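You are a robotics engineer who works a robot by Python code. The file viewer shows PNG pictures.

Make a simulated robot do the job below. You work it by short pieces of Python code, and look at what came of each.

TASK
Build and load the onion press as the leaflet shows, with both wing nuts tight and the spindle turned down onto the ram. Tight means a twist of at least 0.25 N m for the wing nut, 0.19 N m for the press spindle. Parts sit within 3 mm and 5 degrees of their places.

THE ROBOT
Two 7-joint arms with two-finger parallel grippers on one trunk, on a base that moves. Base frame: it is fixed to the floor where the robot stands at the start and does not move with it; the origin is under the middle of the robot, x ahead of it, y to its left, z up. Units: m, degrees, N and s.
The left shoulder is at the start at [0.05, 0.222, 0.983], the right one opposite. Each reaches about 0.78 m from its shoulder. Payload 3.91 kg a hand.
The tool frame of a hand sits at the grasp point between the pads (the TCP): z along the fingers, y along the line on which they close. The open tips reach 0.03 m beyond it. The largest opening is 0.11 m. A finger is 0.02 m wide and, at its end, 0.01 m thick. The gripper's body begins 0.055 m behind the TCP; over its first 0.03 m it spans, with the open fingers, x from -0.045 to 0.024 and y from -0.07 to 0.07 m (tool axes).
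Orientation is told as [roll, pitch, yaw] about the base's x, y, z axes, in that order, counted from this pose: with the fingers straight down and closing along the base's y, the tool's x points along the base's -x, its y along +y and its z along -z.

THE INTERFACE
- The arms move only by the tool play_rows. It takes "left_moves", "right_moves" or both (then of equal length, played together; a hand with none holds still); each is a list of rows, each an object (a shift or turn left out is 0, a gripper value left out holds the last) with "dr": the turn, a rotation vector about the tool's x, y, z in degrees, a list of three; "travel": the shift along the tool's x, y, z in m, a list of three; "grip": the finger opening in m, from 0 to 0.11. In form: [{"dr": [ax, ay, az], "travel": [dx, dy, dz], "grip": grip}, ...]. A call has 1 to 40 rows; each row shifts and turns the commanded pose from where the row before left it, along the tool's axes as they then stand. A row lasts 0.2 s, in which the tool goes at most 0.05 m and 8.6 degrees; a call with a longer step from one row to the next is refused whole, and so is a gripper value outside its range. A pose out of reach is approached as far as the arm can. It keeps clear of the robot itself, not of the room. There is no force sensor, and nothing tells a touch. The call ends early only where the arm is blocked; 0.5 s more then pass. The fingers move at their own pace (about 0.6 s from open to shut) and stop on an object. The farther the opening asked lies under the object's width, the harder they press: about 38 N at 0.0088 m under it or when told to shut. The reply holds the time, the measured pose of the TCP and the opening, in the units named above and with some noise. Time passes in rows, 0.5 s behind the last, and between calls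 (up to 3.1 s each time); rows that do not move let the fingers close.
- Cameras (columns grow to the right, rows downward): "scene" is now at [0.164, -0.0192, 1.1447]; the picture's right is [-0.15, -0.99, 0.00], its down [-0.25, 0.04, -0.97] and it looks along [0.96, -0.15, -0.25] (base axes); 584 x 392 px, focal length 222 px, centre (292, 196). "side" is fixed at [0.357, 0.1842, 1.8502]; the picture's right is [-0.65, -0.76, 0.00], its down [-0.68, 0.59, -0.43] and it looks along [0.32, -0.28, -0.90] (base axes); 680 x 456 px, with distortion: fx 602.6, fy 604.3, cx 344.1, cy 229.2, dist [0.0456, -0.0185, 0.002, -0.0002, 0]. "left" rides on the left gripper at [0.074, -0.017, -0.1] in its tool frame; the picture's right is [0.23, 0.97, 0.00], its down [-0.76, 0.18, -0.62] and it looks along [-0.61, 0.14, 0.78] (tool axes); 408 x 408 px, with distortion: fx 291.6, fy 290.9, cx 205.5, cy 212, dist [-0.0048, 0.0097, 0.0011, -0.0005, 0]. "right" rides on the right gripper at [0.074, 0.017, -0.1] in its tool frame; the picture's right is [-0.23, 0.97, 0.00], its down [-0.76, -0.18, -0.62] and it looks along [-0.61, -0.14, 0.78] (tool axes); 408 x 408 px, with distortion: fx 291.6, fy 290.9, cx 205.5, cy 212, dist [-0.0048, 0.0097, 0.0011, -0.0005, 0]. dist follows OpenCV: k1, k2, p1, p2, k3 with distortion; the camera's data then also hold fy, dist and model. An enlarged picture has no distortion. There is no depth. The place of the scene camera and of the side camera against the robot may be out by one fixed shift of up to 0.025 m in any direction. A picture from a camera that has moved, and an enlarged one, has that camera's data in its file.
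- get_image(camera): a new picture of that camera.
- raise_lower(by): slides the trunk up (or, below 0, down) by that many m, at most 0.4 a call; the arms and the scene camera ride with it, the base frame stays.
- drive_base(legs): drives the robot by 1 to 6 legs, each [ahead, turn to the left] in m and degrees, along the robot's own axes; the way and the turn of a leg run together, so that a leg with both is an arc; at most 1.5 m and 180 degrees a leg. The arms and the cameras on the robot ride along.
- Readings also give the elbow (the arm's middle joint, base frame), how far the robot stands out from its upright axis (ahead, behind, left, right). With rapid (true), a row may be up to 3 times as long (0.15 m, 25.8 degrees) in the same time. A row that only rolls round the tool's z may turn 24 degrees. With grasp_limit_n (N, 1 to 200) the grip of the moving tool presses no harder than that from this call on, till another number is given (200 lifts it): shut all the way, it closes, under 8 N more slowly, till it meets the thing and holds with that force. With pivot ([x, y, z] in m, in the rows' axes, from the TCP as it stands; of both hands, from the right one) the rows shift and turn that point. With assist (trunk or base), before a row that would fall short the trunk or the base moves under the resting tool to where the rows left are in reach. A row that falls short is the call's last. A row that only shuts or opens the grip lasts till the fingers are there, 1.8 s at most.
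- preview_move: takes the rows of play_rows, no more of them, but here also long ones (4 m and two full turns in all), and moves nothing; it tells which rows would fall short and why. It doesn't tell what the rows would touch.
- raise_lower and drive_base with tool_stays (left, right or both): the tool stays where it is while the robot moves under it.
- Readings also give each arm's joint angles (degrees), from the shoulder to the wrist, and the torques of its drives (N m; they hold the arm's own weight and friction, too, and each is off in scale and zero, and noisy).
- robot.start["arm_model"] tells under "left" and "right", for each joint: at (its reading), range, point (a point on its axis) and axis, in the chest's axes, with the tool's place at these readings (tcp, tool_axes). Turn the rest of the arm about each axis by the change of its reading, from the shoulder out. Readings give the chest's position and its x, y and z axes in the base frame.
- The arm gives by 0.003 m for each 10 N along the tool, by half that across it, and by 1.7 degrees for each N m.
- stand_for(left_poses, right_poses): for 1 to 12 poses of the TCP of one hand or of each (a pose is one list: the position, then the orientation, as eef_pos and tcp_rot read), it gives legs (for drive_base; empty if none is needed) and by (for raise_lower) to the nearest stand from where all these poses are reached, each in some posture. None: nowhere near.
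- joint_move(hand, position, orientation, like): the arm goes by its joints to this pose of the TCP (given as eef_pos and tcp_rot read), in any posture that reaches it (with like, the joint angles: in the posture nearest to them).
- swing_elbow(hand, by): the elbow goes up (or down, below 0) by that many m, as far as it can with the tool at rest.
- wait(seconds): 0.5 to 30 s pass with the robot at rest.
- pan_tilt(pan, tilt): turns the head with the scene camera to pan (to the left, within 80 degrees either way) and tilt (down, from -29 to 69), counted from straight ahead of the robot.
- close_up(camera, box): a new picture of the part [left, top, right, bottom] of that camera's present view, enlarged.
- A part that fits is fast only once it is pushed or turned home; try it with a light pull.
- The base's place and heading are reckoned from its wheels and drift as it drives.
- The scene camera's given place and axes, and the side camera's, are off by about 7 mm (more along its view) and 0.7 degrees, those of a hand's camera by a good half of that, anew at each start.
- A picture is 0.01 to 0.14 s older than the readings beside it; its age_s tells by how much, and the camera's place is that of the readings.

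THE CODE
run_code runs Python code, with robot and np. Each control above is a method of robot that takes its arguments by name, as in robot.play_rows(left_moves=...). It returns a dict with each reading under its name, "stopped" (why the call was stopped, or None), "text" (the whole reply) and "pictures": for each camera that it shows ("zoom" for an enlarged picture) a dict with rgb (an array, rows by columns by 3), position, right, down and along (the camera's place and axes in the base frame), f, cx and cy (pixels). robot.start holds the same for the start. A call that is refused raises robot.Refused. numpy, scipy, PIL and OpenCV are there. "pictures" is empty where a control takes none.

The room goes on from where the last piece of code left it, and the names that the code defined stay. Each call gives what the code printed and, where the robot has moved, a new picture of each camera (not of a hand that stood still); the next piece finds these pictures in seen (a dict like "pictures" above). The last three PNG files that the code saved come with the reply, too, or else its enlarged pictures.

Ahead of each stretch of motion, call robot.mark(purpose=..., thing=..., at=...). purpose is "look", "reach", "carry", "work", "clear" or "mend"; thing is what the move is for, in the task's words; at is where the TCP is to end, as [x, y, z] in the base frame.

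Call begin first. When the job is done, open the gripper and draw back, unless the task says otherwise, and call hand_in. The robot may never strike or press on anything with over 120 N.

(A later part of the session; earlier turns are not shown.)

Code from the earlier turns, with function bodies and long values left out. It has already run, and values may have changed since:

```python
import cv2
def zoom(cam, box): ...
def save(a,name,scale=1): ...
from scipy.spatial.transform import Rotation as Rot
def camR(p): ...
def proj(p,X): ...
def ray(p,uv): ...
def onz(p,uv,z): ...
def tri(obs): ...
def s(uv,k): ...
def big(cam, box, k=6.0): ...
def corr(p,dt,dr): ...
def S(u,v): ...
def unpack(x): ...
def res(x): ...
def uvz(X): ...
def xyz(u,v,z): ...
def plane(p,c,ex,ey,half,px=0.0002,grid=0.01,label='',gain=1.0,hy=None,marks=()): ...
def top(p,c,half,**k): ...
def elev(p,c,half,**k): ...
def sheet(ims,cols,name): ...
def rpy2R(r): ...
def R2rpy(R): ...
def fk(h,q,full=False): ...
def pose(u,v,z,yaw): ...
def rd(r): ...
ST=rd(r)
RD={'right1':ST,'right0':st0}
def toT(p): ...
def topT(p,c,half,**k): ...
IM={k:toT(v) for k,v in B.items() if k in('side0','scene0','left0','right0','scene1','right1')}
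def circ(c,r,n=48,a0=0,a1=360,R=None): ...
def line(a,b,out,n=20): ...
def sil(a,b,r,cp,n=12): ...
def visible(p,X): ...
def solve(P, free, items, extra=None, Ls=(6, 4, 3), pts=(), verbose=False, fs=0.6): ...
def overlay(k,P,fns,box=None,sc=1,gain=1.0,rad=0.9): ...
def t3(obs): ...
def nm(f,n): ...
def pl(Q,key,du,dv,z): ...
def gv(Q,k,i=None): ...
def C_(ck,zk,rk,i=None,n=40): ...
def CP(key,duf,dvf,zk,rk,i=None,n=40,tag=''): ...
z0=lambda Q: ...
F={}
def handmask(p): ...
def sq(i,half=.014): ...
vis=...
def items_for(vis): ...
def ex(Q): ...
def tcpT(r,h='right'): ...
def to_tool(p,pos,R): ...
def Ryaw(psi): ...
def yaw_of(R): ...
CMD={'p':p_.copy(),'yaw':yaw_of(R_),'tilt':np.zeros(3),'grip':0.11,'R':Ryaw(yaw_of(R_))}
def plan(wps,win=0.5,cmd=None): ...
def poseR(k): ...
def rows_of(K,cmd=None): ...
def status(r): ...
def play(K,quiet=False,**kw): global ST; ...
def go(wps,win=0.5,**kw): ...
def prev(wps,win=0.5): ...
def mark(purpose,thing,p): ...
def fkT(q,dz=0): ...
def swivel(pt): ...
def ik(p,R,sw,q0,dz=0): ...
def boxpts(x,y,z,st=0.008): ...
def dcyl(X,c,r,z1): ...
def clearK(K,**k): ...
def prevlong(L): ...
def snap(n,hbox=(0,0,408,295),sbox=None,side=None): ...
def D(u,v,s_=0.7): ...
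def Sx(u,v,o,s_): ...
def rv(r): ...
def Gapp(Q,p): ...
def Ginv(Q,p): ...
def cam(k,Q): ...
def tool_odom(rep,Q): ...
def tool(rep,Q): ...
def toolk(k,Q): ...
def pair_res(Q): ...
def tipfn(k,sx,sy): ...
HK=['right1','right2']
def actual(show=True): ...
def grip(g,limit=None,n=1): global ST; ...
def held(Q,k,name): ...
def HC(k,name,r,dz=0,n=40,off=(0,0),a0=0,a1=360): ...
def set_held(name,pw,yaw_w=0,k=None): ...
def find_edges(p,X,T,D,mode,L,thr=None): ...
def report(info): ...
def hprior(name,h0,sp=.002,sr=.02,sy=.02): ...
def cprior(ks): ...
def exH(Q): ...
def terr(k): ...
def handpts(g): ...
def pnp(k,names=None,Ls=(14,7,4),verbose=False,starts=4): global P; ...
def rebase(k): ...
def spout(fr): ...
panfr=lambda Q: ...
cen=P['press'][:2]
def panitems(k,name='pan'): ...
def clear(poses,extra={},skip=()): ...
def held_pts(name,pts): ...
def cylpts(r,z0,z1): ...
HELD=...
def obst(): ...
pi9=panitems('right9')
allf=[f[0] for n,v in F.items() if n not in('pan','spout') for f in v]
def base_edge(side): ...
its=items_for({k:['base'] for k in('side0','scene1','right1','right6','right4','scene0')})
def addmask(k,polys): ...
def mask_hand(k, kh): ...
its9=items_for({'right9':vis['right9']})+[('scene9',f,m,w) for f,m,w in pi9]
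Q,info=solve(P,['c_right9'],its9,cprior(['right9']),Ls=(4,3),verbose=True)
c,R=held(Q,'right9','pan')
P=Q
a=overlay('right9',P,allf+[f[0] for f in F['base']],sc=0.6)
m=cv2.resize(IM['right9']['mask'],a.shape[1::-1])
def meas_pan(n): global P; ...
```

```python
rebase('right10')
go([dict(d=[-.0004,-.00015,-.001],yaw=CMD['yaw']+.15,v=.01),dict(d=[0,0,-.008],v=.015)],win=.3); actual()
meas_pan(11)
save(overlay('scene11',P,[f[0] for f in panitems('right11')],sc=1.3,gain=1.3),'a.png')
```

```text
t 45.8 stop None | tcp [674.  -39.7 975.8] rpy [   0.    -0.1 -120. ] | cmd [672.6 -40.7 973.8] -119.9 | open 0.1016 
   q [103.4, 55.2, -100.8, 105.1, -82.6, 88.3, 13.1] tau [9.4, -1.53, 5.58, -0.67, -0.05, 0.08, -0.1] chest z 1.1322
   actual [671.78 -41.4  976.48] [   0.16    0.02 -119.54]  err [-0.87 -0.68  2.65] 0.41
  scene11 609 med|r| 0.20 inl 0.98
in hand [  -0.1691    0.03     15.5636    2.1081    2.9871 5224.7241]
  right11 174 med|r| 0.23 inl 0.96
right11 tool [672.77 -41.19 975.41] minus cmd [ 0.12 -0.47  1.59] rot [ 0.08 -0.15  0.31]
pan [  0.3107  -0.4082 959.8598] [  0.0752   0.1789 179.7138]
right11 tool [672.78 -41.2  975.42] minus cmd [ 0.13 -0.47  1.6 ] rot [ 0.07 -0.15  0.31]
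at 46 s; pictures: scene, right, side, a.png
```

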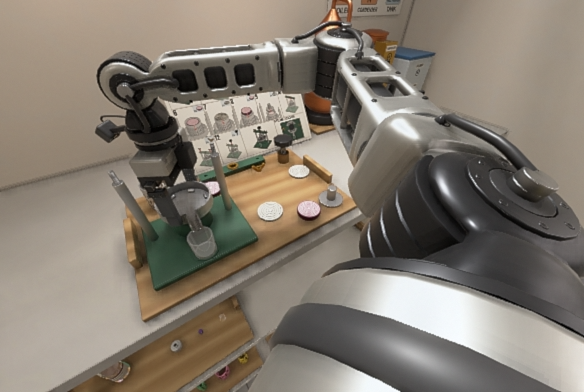

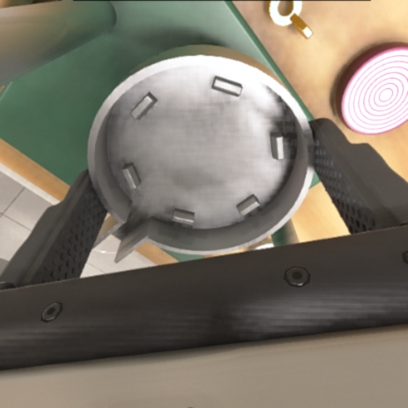

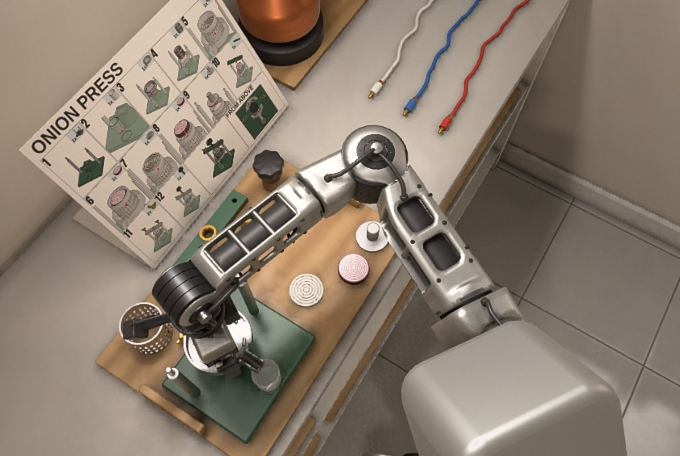

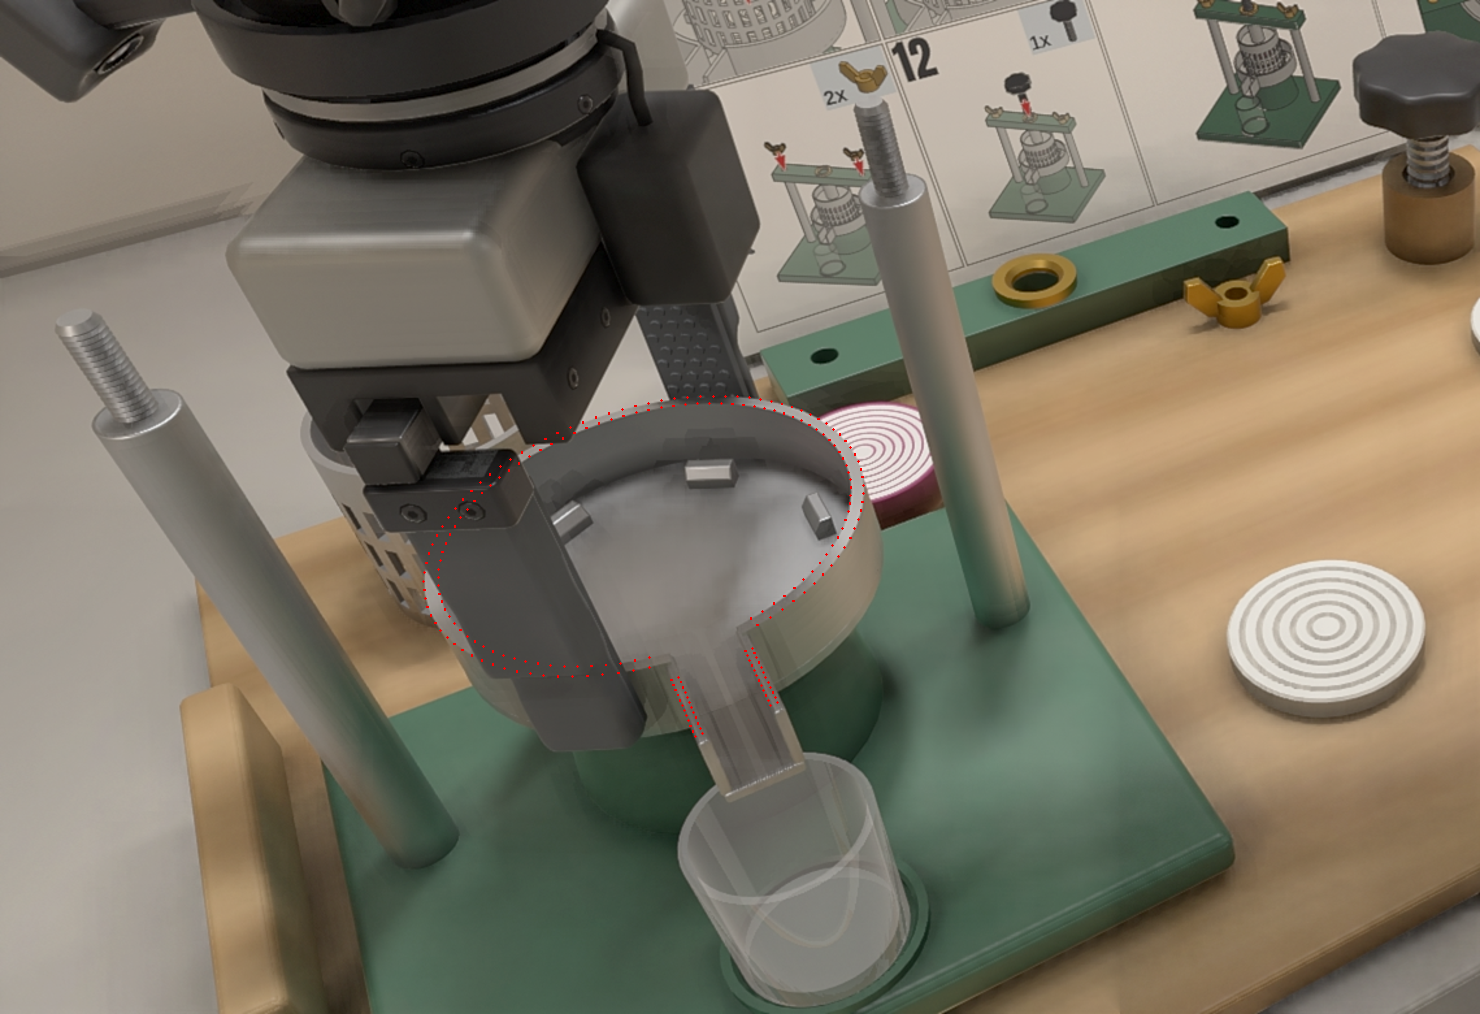

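```python
c,R=held(P,'right11','pan'); P['pan']=c[:2].copy(); P['z_pan']=c[2]; P['yaw_pan']=np.radians(179.7); HELD=None
bk=P['basket']; OB={'glass':(P['glass'],.0216,.933),'ram':(P['ram'],.011,.912),'basket':(bk,.0341,.934),'pan':(P['pan'],.0512,.960)}
wp=[dict(z=1.0,v=.08),dict(z=1.025,grip=.1,v=.12),dict(p=[.745,-.04,1.025],grip=.086,v=.15),dict(p=[*bk,1.0],v=.15),dict(z=.965,v=.1),dict(z=.9437,v=.06)]
sv=CMD['grip']; CMD['grip']=.11; cl=clearK(plan(wp)); CMD['grip']=sv; print(cl); assert min(cl.values())>=3
mark("clear","the juice pan",[*cen,1.02])
grip(0.11)
mark("reach","the basket",[*bk,.9437])
go(wp); actual()
snap(12,sbox=(100,130,290,290))
pnp('scene12',['matA','postL','postLtop','postR','postRtop','bar','base','nutB'])
Q,info=solve(P,['pan','z_pan','yaw_pan'],items_for({'scene12':['pan','spout']}),None,Ls=(5,3)); report(info); print((Q['pan']-cen)*1000,Q['z_pan'],np.degrees(Q['yaw_pan']))
allf=[f[0] for v in F.values() for f in v]
save(overlay('right12',P,allf,sc=0.6),'a.png'); save(overlay('scene12',P,allf,sc=1.2),'b.png')
```

```text
{'postL': 28, 'studL': 30, 'postR': 12, 'studR': 16, 'ped': 22, 'glass': 17, 'basket': 9, 'pan': 3}
t 46.4 stop None | tcp [674.4 -40.5 973.6] rpy [   0.    -0.2 -120. ] | cmd [672.6 -40.7 973.8] -119.9 | open 0.11 
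   q [103.1, 55.2, -100.9, 105.1, -82.8, 88.1, 13.1] tau [10.75, -0.72, 6.45, -0.21, -0.11, -0.02, 0.0] chest z 1.1321
t 49.5 stop None | tcp [799.8  -0.7 942.1] rpy [   0.2   -0.1 -120.1] | cmd [797.9  -1.6 943.7] -119.9 | open 0.0861 
   q [94.8, 36.0, -99.7, 64.3, -83.8, 85.6, -8.2] tau [14.48, -0.72, 5.78, -0.67, -0.07, -0.01, -0.05] chest z 1.1358
   actual [797.16  -1.13 943.26] [   0.45   -0.12 -119.67]  err [-0.77  0.48 -0.44] 0.28
  scene12 624 med|r| 0.24 inl 0.97
  scene12 166 med|r| 0.10 inl 0.98
[ 0.5978 -0.4956] 0.9597215649984617 179.95057416223227
at 50 s; pictures: scene, right, side, a.png, b.png
```

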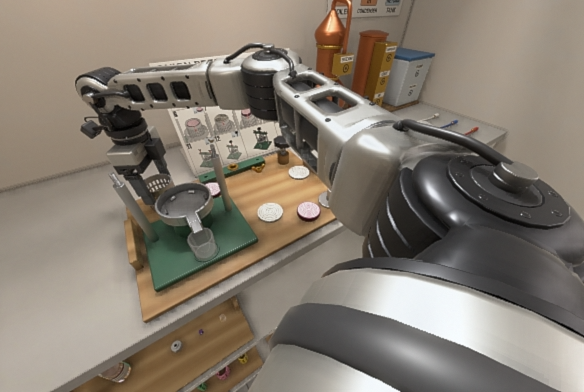

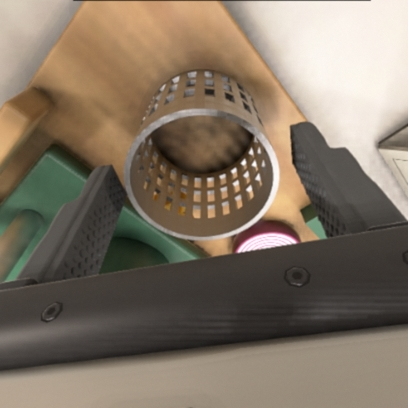

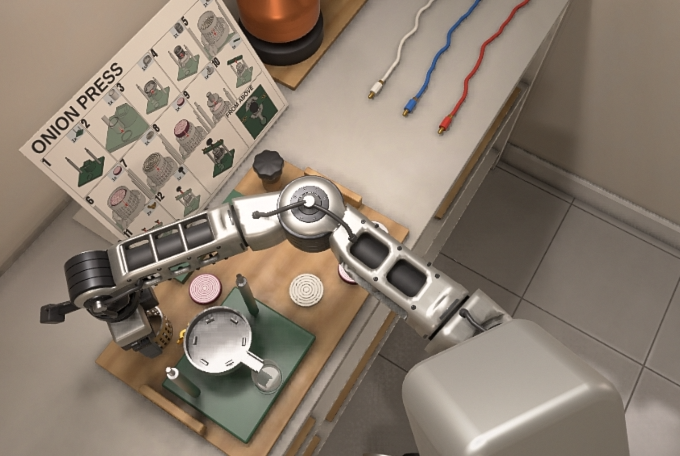

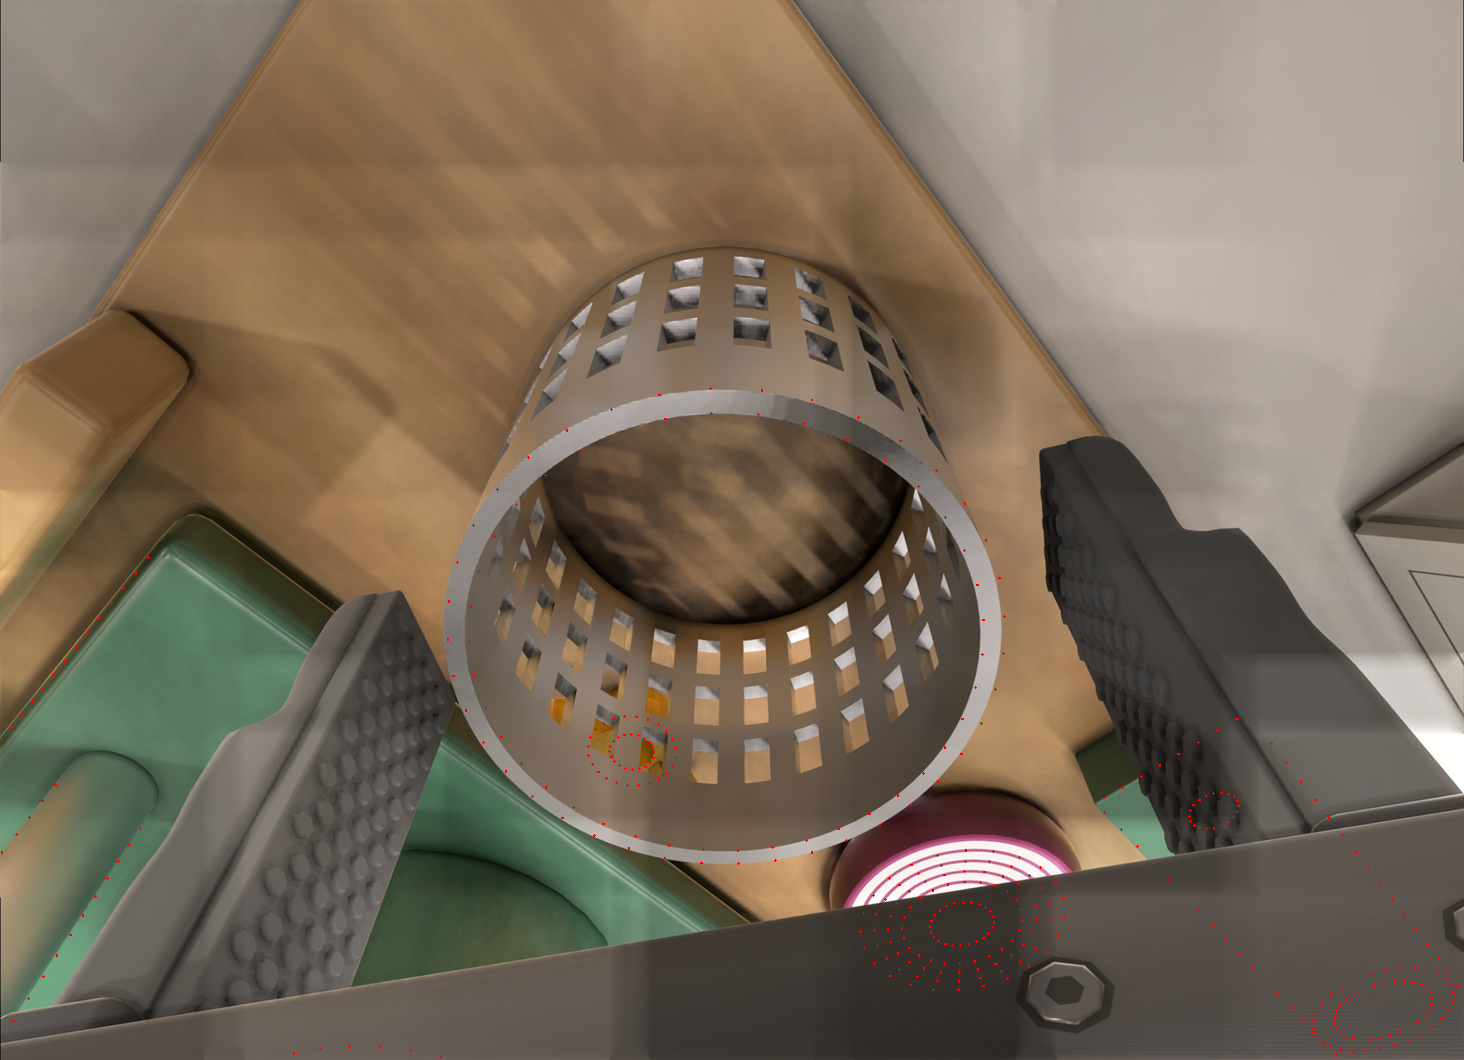

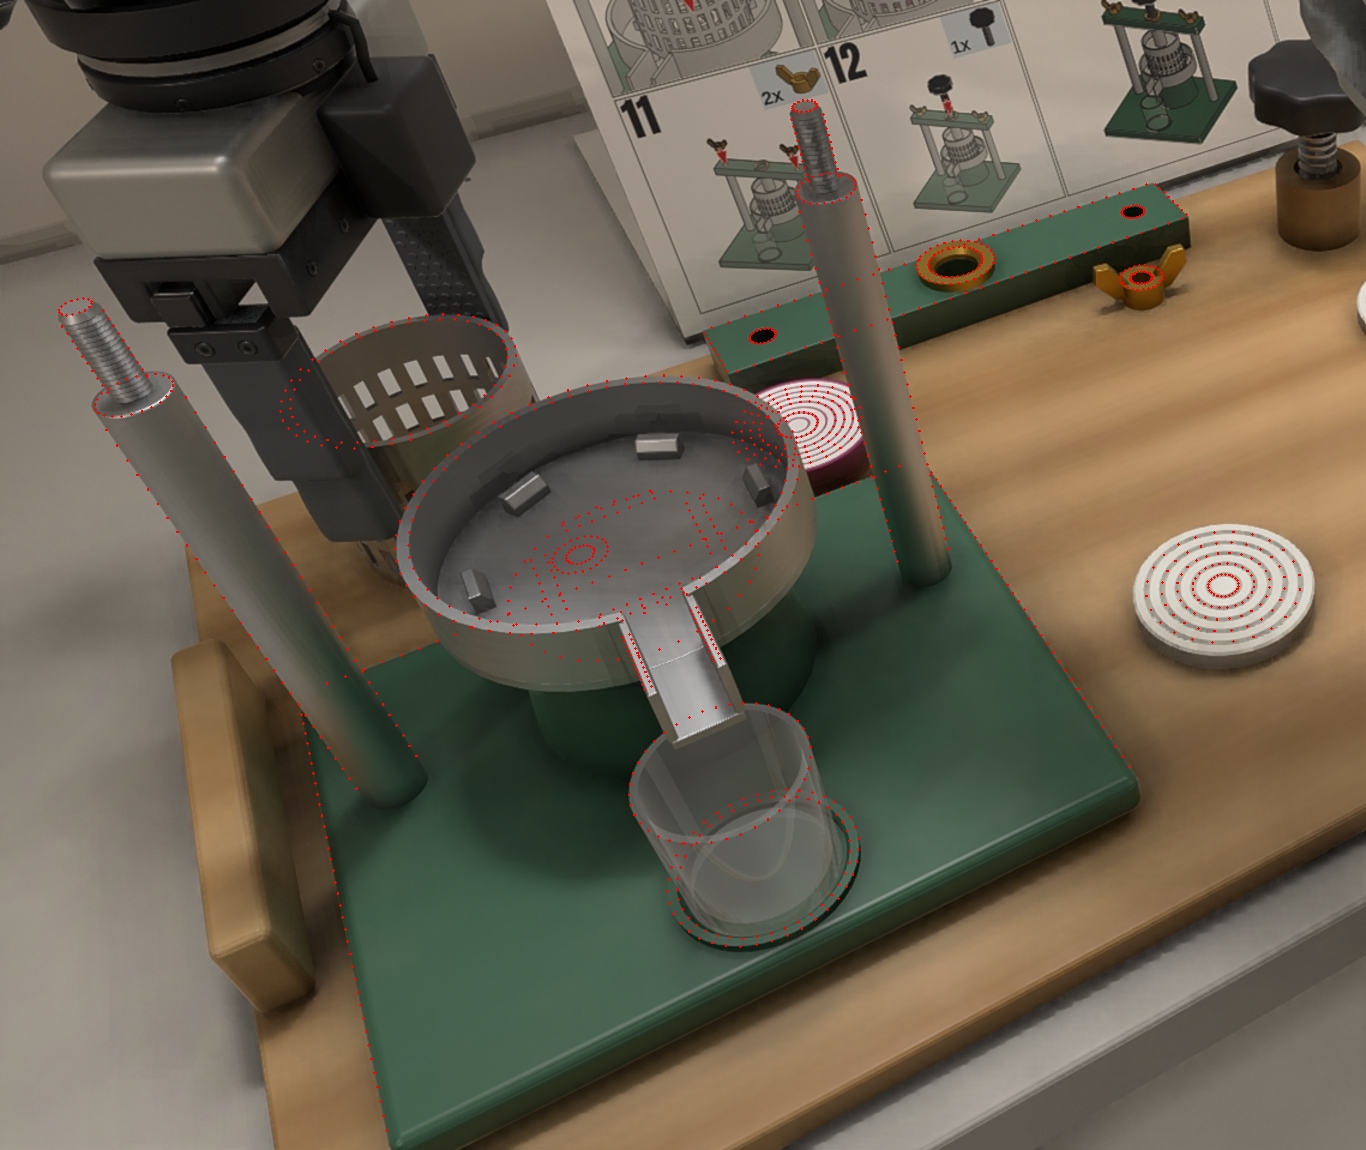

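```python
P['pan']=cen+[.00045,-.00045]; P['z_pan']=.9598
mask_hand('right12','right12'); pnp('right12',['basket','postL','onionA','base']); HK.append('right12')
set_held('basket',[*bk,P['z_bask']],k='right12'); print(P['h_basket']*1000); P['h_basket'][1]=0
grip(0.0,30)
HELD=held_pts('basket',cylpts(.0341,-.0625,0)); del OB['basket']
mark("carry","the basket",[*P['pan'],1.014])
go([dict(d=[0,0,.035],v=.07)],win=.4); assert ST['right_opening']>.06
wp=[dict(z=1.045,v=.15),dict(p=[.76,-.03,1.055],v=.15),dict(p=[*P['pan'],1.055],v=.15),dict(z=1.0235,v=.05)]
cl=clearK(plan(wp),skip=('pan',)); print(cl,clearK(plan(wp))); assert min(cl.values())>=8
go(wp); actual()
def baskitems(k): return [(HC(k,'basket',P['r_bask'][0],n=70),'e',.7),(HC(k,'basket',P['r_bask'][1],n=70),'e',.7)]
def basksil(k):
    def f(Q,cp):
        c,R=held(Q,k,'basket'); return sil(c+R@[0,0,-.06],c+R@[0,0,-.003],.0341,cp,14)
    return [(nm(f,'basksil'),'e',.5)]
def measure(n,name,items_h,items_s,world_h,world_s,sbox=(100,110,290,260),Lh=(14,8,4,3),hbox=(0,0,408,280),sp=.002,maskfn=None):
    global P
    k='right%d'%n; ks_='scene%d'%n
    if k not in IM: snap(n,hbox=hbox,sbox=sbox)
    mask_hand(ks_,k); mask_hand(k,k); pnp(ks_,world_s)
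    h0=P['h_'+name].copy(); P,info=solve(P,['h_'+name],[(k,f,m,w) for f,m,w in items_h(k)],hprior(name,h0,sp),Ls=Lh); report(info); print('in hand',P['h_'+name]*1000)
    m0=IM[k]['mask'].copy()
    if maskfn: maskfn(k)
    else: addmask(k,[proj(cam(k,P),toolk(k,P)[0]+HELD@toolk(k,P)[1].T)])
    pnp(k,world_h); 
    if k not in HK: HK.append(k)
    c1,R=held(P,k,name)
    P,info=solve(P,['c_'+k],items_for({k:vis[k]})+[(ks_,f,m,w) for f,m,w in items_s(k)],cprior([k]),Ls=(4,3)); report(info)
    c,R=held(P,k,name); print(name,'at',np.round(c*1000,2),'(hand cam only',np.round(c1*1000,2),')',Rot.from_matrix(R).as_euler('xyz',degrees=True).round(2)); terr(k)
    al=[f[0] for n_ in set(world_h) for f in F[n_]]; save(overlay(k,P,al+[f[0] for f in items_h(k)],sc=.55),'a.png')
    al=[f[0] for n_ in set(world_s) for f in F[n_]]; save(overlay(ks_,P,al+[f[0] for f in items_s(k)],sc=1.2,gain=1.3),'b.png')
    return c,R
WS=['matA','postL','postLtop','postR','postRtop','bar','base','nutB']
c,R=measure(13,'basket',lambda k:baskitems(k)+basksil(k),lambda k:baskitems(k)+basksil(k),['pan','postL','nutA','onionA','base'],WS)
print('bottom - pan centre',(c+R@[0,0,-.0625]-[*P['pan'],0])*1000)
```

```text
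right12 94 med|r| 0.38 inl 0.98
right12 tool [797.52  -1.48 943.11] minus cmd [-0.4   0.13 -0.59] rot [ 0.35 -0.2   0.25]
[   0.117     0.3569    9.4362    0.        0.     2089.034 ]
t 50.8 stop None | tcp [799.7  -0.7 942. ] rpy [   0.2   -0.2 -120.1] | cmd [797.9  -1.6 943.7] -119.9 | open 0.0672 
   q [94.8, 36.0, -99.7, 64.3, -83.7, 85.6, -8.2] tau [14.61, -0.93, 5.87, -0.83, -0.08, -0.07, -0.05] chest z 1.1359
t 52.2 stop None | tcp [800.1  -1.7 978.1] rpy [   0.2   -0.2 -120.1] | cmd [797.9  -1.6 978.7] -119.9 | open 0.0672 
   q [98.0, 35.9, -98.5, 63.8, -82.7, 89.6, -8.6] tau [15.8, -1.05, 6.17, -0.93, -0.05, 0.1, -0.1] chest z 1.1358
{'postL': 36, 'studL': 35, 'studR': 29, 'held-postL': 36, 'held-studL': 40, 'held-postR': 36, 'held-ped': 15, 'held-glass': 36} {'postL': 36, 'studL': 35, 'studR': 29, 'pan': 33, 'held-postL': 36, 'held-studL': 40, 'held-postR': 36, 'held-ped': 15, 'held-glass': 36, 'held-pan': -8}
t 55.3 stop None | tcp [ 673.8  -41.2 1023.1] rpy [  -0.1    0.  -120. ] | cmd [ 672.9  -41.4 1023.5] -119.9 | open 0.0672 
   q [108.1, 54.7, -98.5, 103.4, -78.3, 93.8, 12.3] tau [10.8, -1.14, 6.64, -0.51, -0.13, -0.06, -0.03] chest z 1.1344
   actual [ 672.42  -42.65 1023.07] [   0.03   -0.1  -119.6 ]  err [-0.43 -1.21 -0.43] 0.35
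  scene13 629 med|r| 0.20 inl 0.96
  right13 134 med|r| 0.39 inl 0.99
in hand [  -0.2422    0.0807    8.7563   -3.3899    4.9428 2089.0299]
  right13 271 med|r| 0.23 inl 0.99
right13 tool [ 672.77  -42.69 1023.3 ] minus cmd [-0.08 -1.24 -0.2 ] rot [-0.15 -0.23  0.28]
  right13 270 med|r| 0.22 inl 0.99
  scene13 71 med|r| 0.14 inl 0.96
basket at [ 672.69  -42.96 1014.55] (hand cam only [ 672.68  -42.96 1014.55] ) [0.22 0.27 0.02]
right13 tool [ 672.77  -42.69 1023.3 ] minus cmd [-0.08 -1.25 -0.2 ] rot [-0.15 -0.23  0.28]
bottom - pan centre [ -0.4652  -1.2786 952.049 ]
at 55 s; pictures: scene, right, side, a.png, b.png
```

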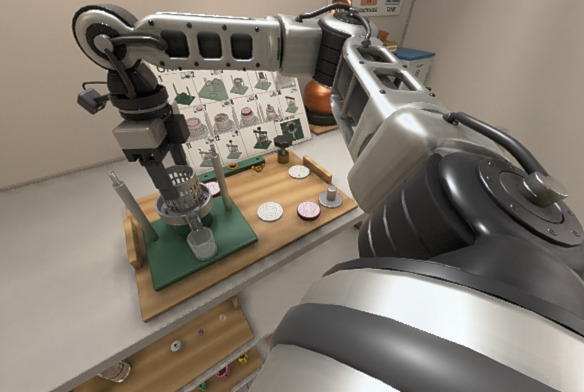

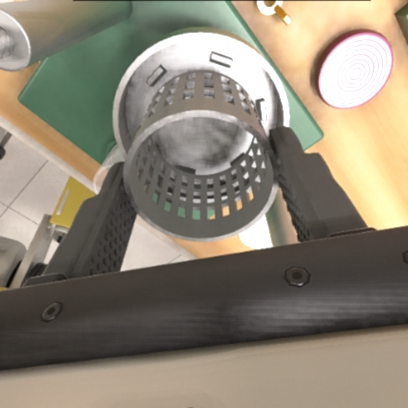

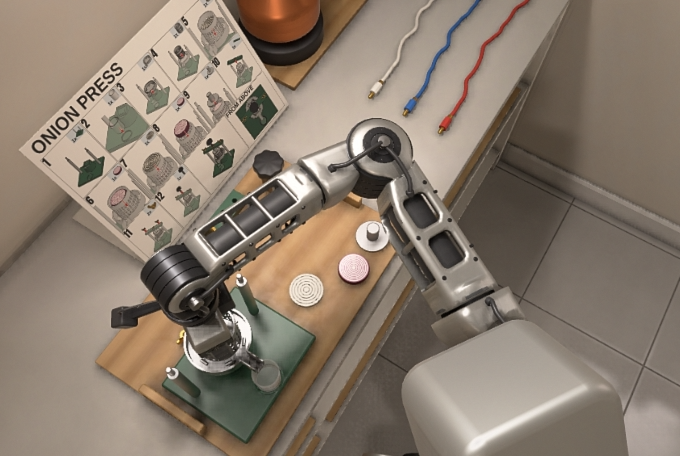

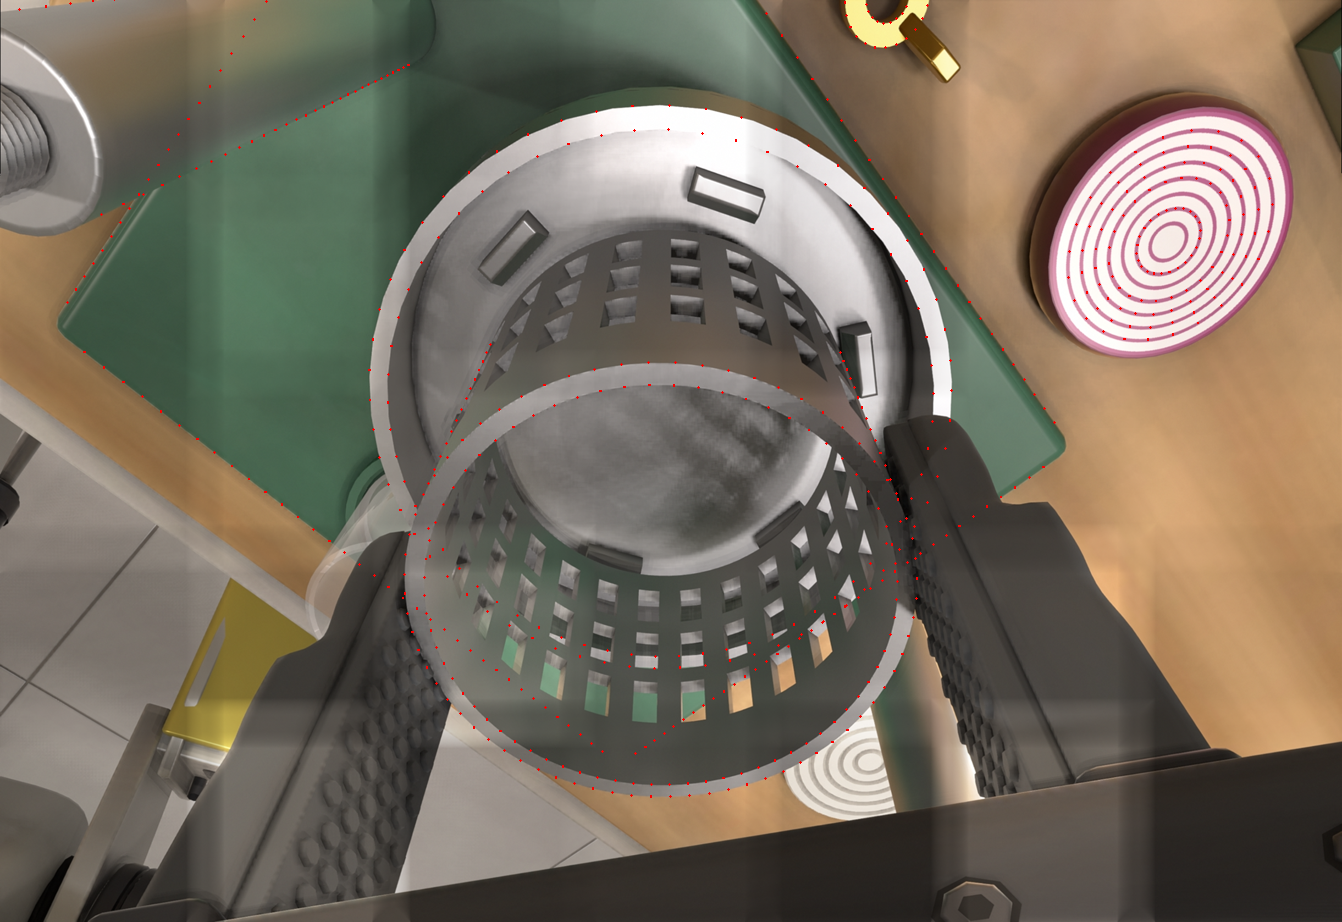

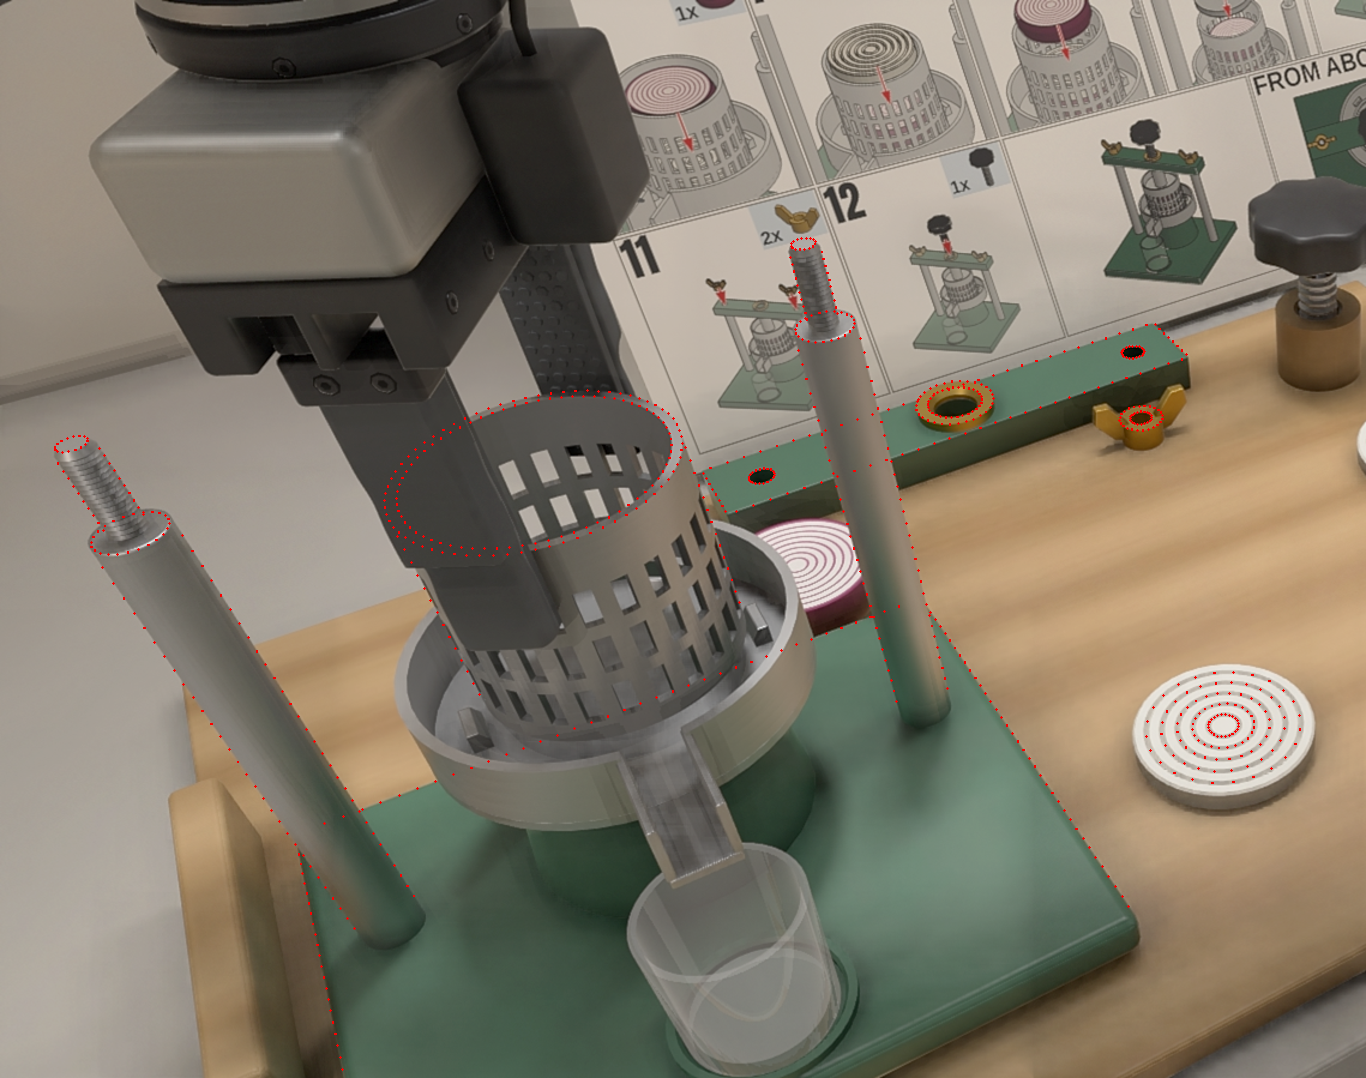

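```python
rebase('right13')
go([dict(d=[.0002,.0014,-.004],v=.02),dict(d=[0,0,-.008],v=.015)],win=.3); actual()
c,R=measure(14,'basket',lambda k:baskitems(k)+basksil(k),lambda k:baskitems(k)+basksil(k),['pan','postL','nutA','onionA','base'],WS)
print('bottom - press centre',(c+R@[0,0,-.0625]-[*cen,0])*1000)
```

```text
t 56.6 stop None | tcp [ 674.5  -41.  1011.6] rpy [  -0.1    0.  -120. ] | cmd [ 673.   -41.3 1011.3] -119.7 | open 0.0672 
   q [106.9, 54.7, -98.9, 103.8, -79.3, 92.5, 12.6] tau [10.64, -1.32, 6.38, -0.87, -0.15, -0.05, -0.03] chest z 1.1345
   actual [ 671.18  -41.9  1011.4 ] [  -0.02   -0.04 -119.66]  err [-1.79 -0.61  0.09] 0.01
  scene14 620 med|r| 0.19 inl 0.97
  right14 132 med|r| 0.37 inl 0.98
in hand [  -0.2537    0.0768    8.7789   -3.1867    4.7255 2089.0272]
  right14 275 med|r| 0.25 inl 0.99
right14 tool [ 673.    -41.43 1011.9 ] minus cmd [ 0.03 -0.14  0.6 ] rot [-0.1  -0.22 -0.02]
  right14 276 med|r| 0.25 inl 0.99
  scene14 69 med|r| 0.11 inl 0.96
basket at [ 672.92  -41.72 1003.13] (hand cam only [ 672.91  -41.71 1003.13] ) [0.19 0.23 0.01]
right14 tool [ 673.01  -41.44 1011.91] minus cmd [ 0.03 -0.15  0.61] rot [-0.11 -0.22 -0.02]
bottom - press centre [  0.2649  -0.5175 940.6328]
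at 57 s; pictures: scene, right, side, a.png, b.png
```

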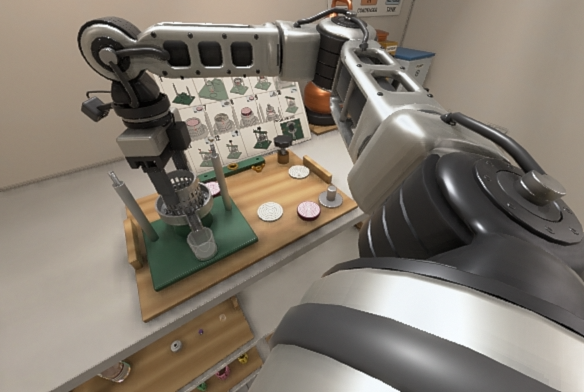

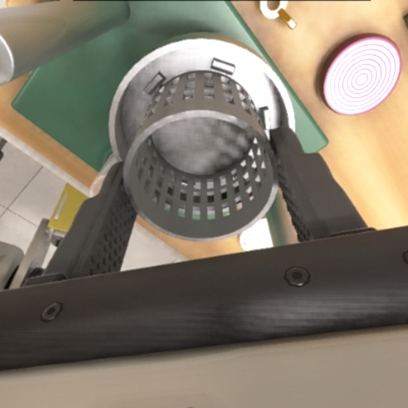

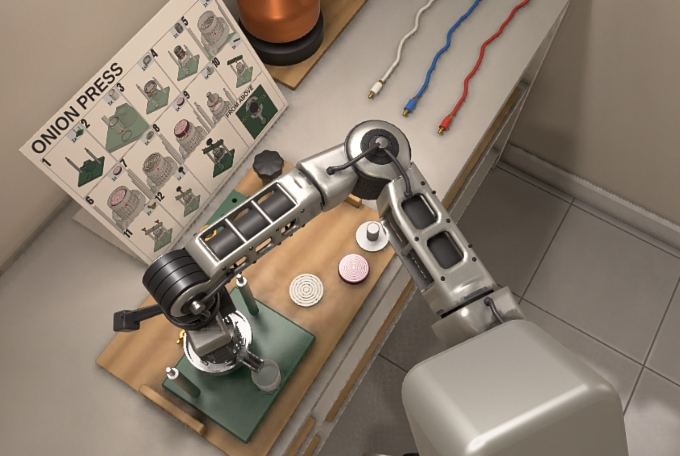

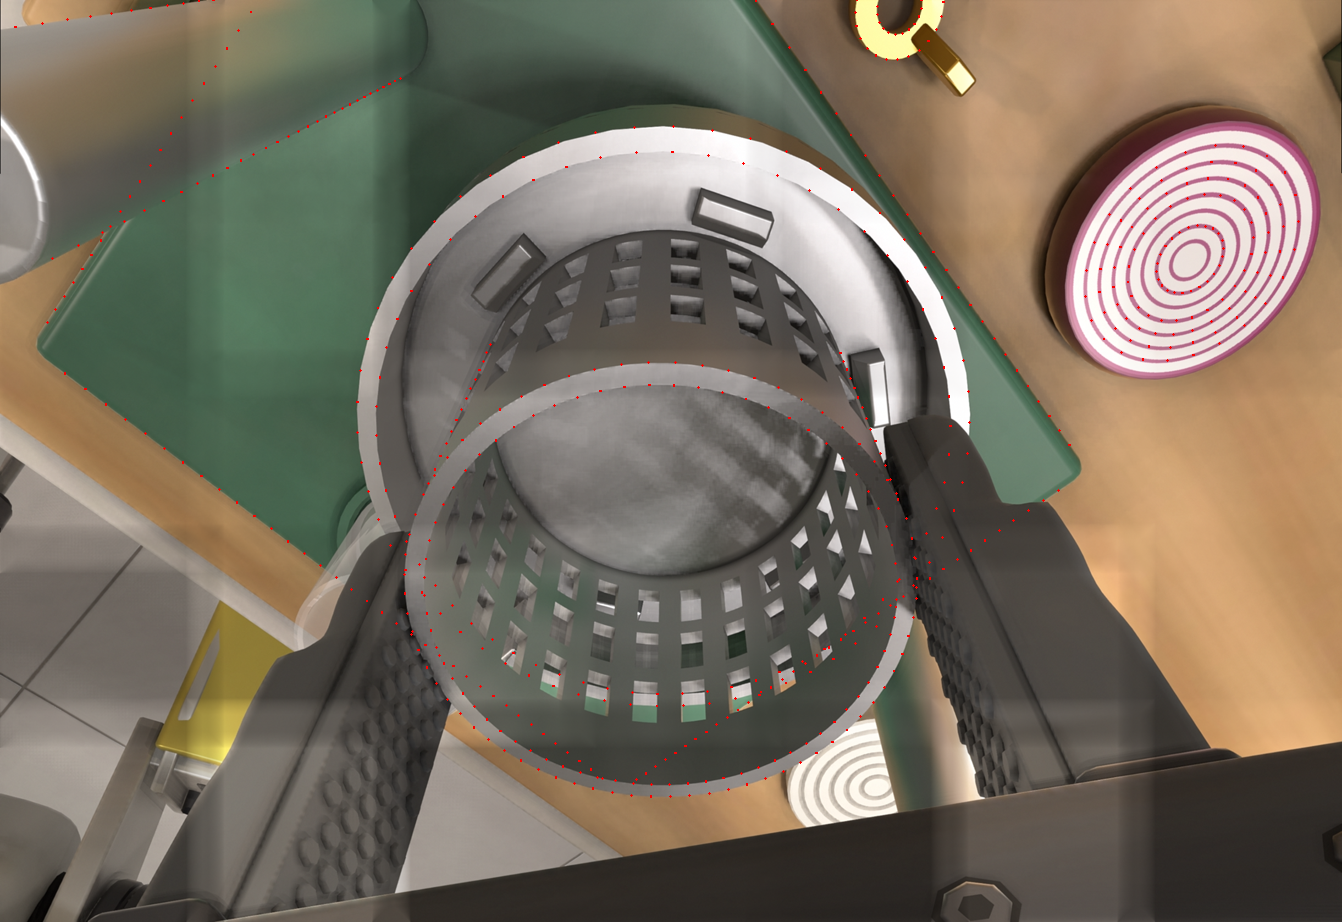

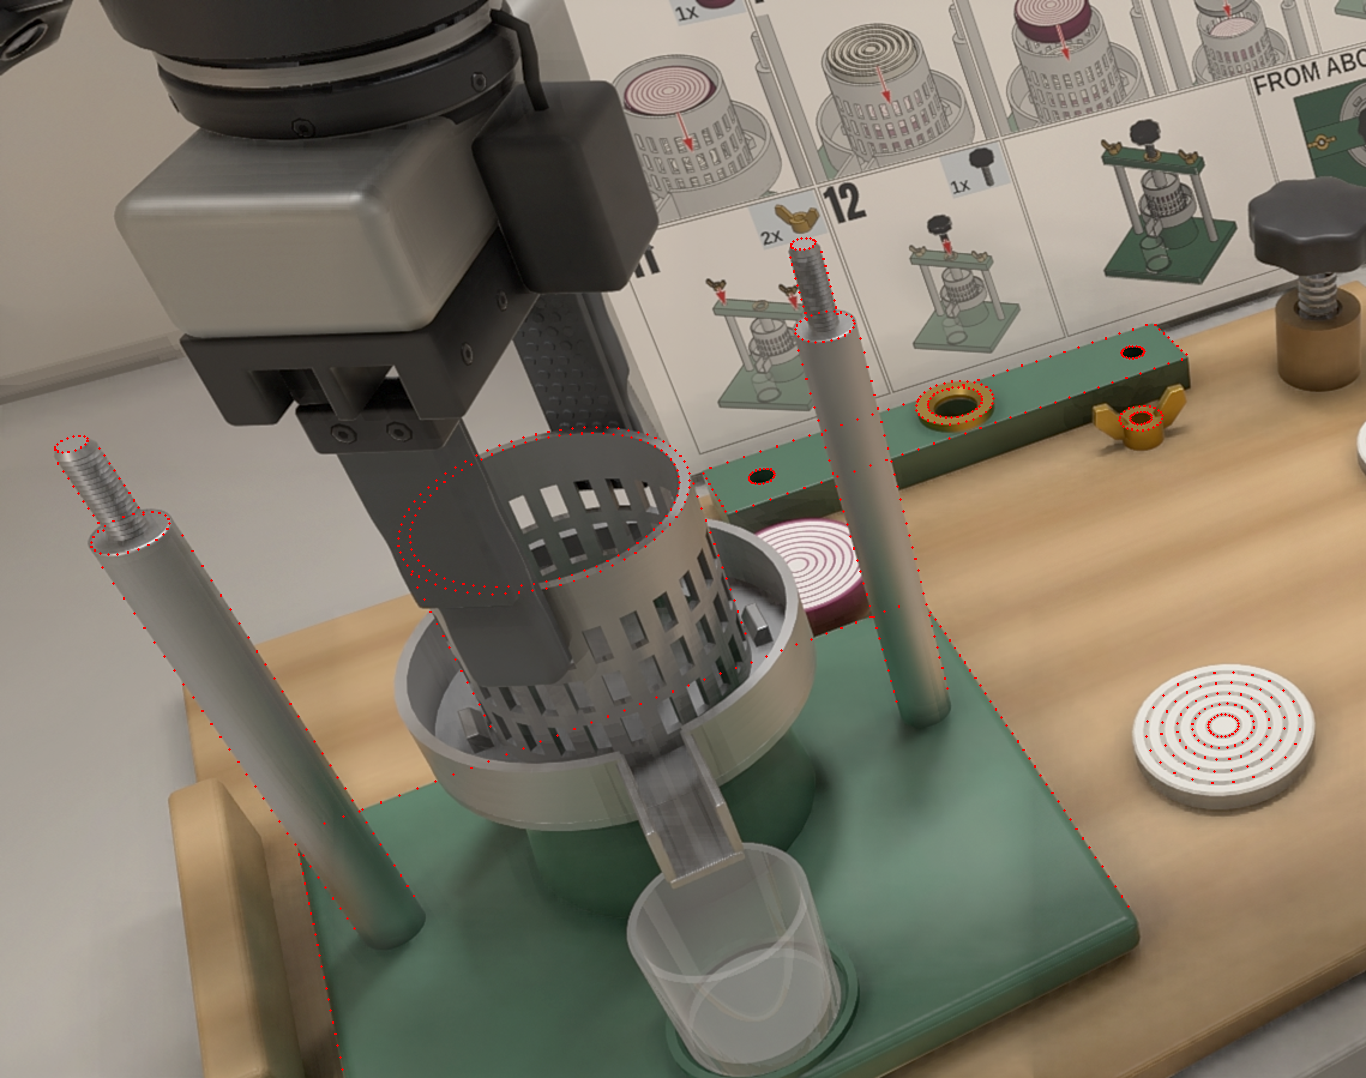

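```python
P['basket']=c[:2].copy(); P['z_bask']=c[2]; HELD=None; OB['basket']=(P['basket'],.0341,P['z_bask']); mA=P['matA']
wp=[dict(z=1.05,v=.1),dict(p=[.615,-.06,1.055],yaw=-133,grip=.074,v=.16),dict(p=[.603,-.14,1.04],yaw=-152,v=.16),dict(p=[*mA,.99],yaw=-160,v=.16),dict(z=.95,v=.12),dict(z=.92,v=.07)]
sv=CMD['grip']; CMD['grip']=.084; cl=clearK(plan(wp)); CMD['grip']=sv; print(cl); assert min(cl.values())>=6
mark("clear","the basket",[*cen,1.05])
grip(0.084)
mark("reach","the first mat",[*mA,.9042])
go(wp); actual()
snap(15,hbox=(0,0,408,280),sbox=(100,130,330,290)); mask_hand('right15','right15'); mask_hand('scene15','right15')
pnp('scene15',['postL','postLtop','postR','postRtop','base','onionB','pan'])
Q,info=solve(P,['basket','z_bask'],items_for({'scene15':['basket']}),None,Ls=(5,3)); report(info); print((Q['basket']-cen)*1000,Q['z_bask'])
pnp('right15',['matA','base','postR','onionB']); HK.append('right15')
allf=[f[0] for v in F.values() for f in v]
save(overlay('right15',P,allf,sc=0.55),'a.png'); save(overlay('scene15',P,allf,sc=1.1),'b.png')
```

```text
{'postR': 13, 'studR': 11, 'pan': 23, 'basket': 5}
Traceback (most recent call last):
  File "code48", line 4, in <module>
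    sv=CMD['grip']; CMD['grip']=.084; cl=clearK(plan(wp)); CMD['grip']=sv; print(cl); assert min(cl.values())>=6
                                                                                             ^^^^^^^^^^^^^^^^^^^
AssertionError
at 57 s; pictures: none, as the robot has not moved
```

```python
wp=[dict(z=1.058,v=.1),dict(p=[.612,-.058,1.062],yaw=-133,v=.16),dict(p=[.600,-.14,1.045],yaw=-152,grip=.074,v=.16),dict(p=[*mA,.99],yaw=-160,v=.16),dict(z=.95,v=.12),dict(z=.92,v=.07)]
sv=CMD['grip']; CMD['grip']=.084; cl=clearK(plan(wp)); CMD['grip']=sv; print(cl); assert min(cl.values())>=7
mark("clear","the basket",[*cen,1.058])
grip(0.084)
mark("reach","the first mat",[*mA,.9042])
go(wp); actual()
snap(15,hbox=(0,0,408,280),sbox=(100,130,330,290)); mask_hand('right15','right15'); mask_hand('scene15','right15')
pnp('scene15',['postL','postLtop','postR','postRtop','base','onionB','pan'])
Q,info=solve(P,['basket','z_bask'],items_for({'scene15':['basket']}),None,Ls=(5,3)); report(info); print((Q['basket']-cen)*1000,Q['z_bask'])
pnp('right15',['matA','base','postR','onionB']); HK.append('right15')
allf=[f[0] for v in F.values() for f in v]
save(overlay('right15',P,allf,sc=0.55),'a.png'); save(overlay('scene15',P,allf,sc=1.1),'b.png')
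```

```text
{'postR': 12, 'studR': 11, 'pan': 23, 'basket': 7}
t 57.2 stop None | tcp [ 675.5  -40.9 1011. ] rpy [   0.    0. -120.] | cmd [ 673.   -41.3 1011.3] -119.7 | open 0.0838 
   q [106.8, 54.7, -99.0, 103.9, -79.5, 92.4, 12.6] tau [10.17, -1.14, 6.22, -0.82, -0.03, -0.02, -0.07] chest z 1.1344
t 60.7 stop None | tcp [ 621.7 -196.6  917.9] rpy [  -0.1   -0.1 -160.4] | cmd [ 620.6 -198.7  920. ] -160.0 | open 0.0741 
   q [98.4, 88.8, -103.9, 123.2, -92.7, 85.3, 38.9] tau [5.46, -0.87, 5.85, 0.68, -0.09, -0.04, -0.02] chest z 1.1344
   actual [ 621.17 -198.62  919.78] [   0.12   -0.04 -160.01]  err [ 0.57  0.11 -0.22] -0.01
  scene15 555 med|r| 0.11 inl 0.95
  scene15 78 med|r| 0.09 inl 1.00
[ 0.7015 -0.641 ] 1.002696540134384
  right15 121 med|r| 0.86 inl 0.71
right15 tool [ 621.28 -198.32  919.5 ] minus cmd [ 0.68  0.41 -0.5 ] rot [0.09 0.   0.01]
at 61 s; pictures: scene, right, side, a.png, b.png
```

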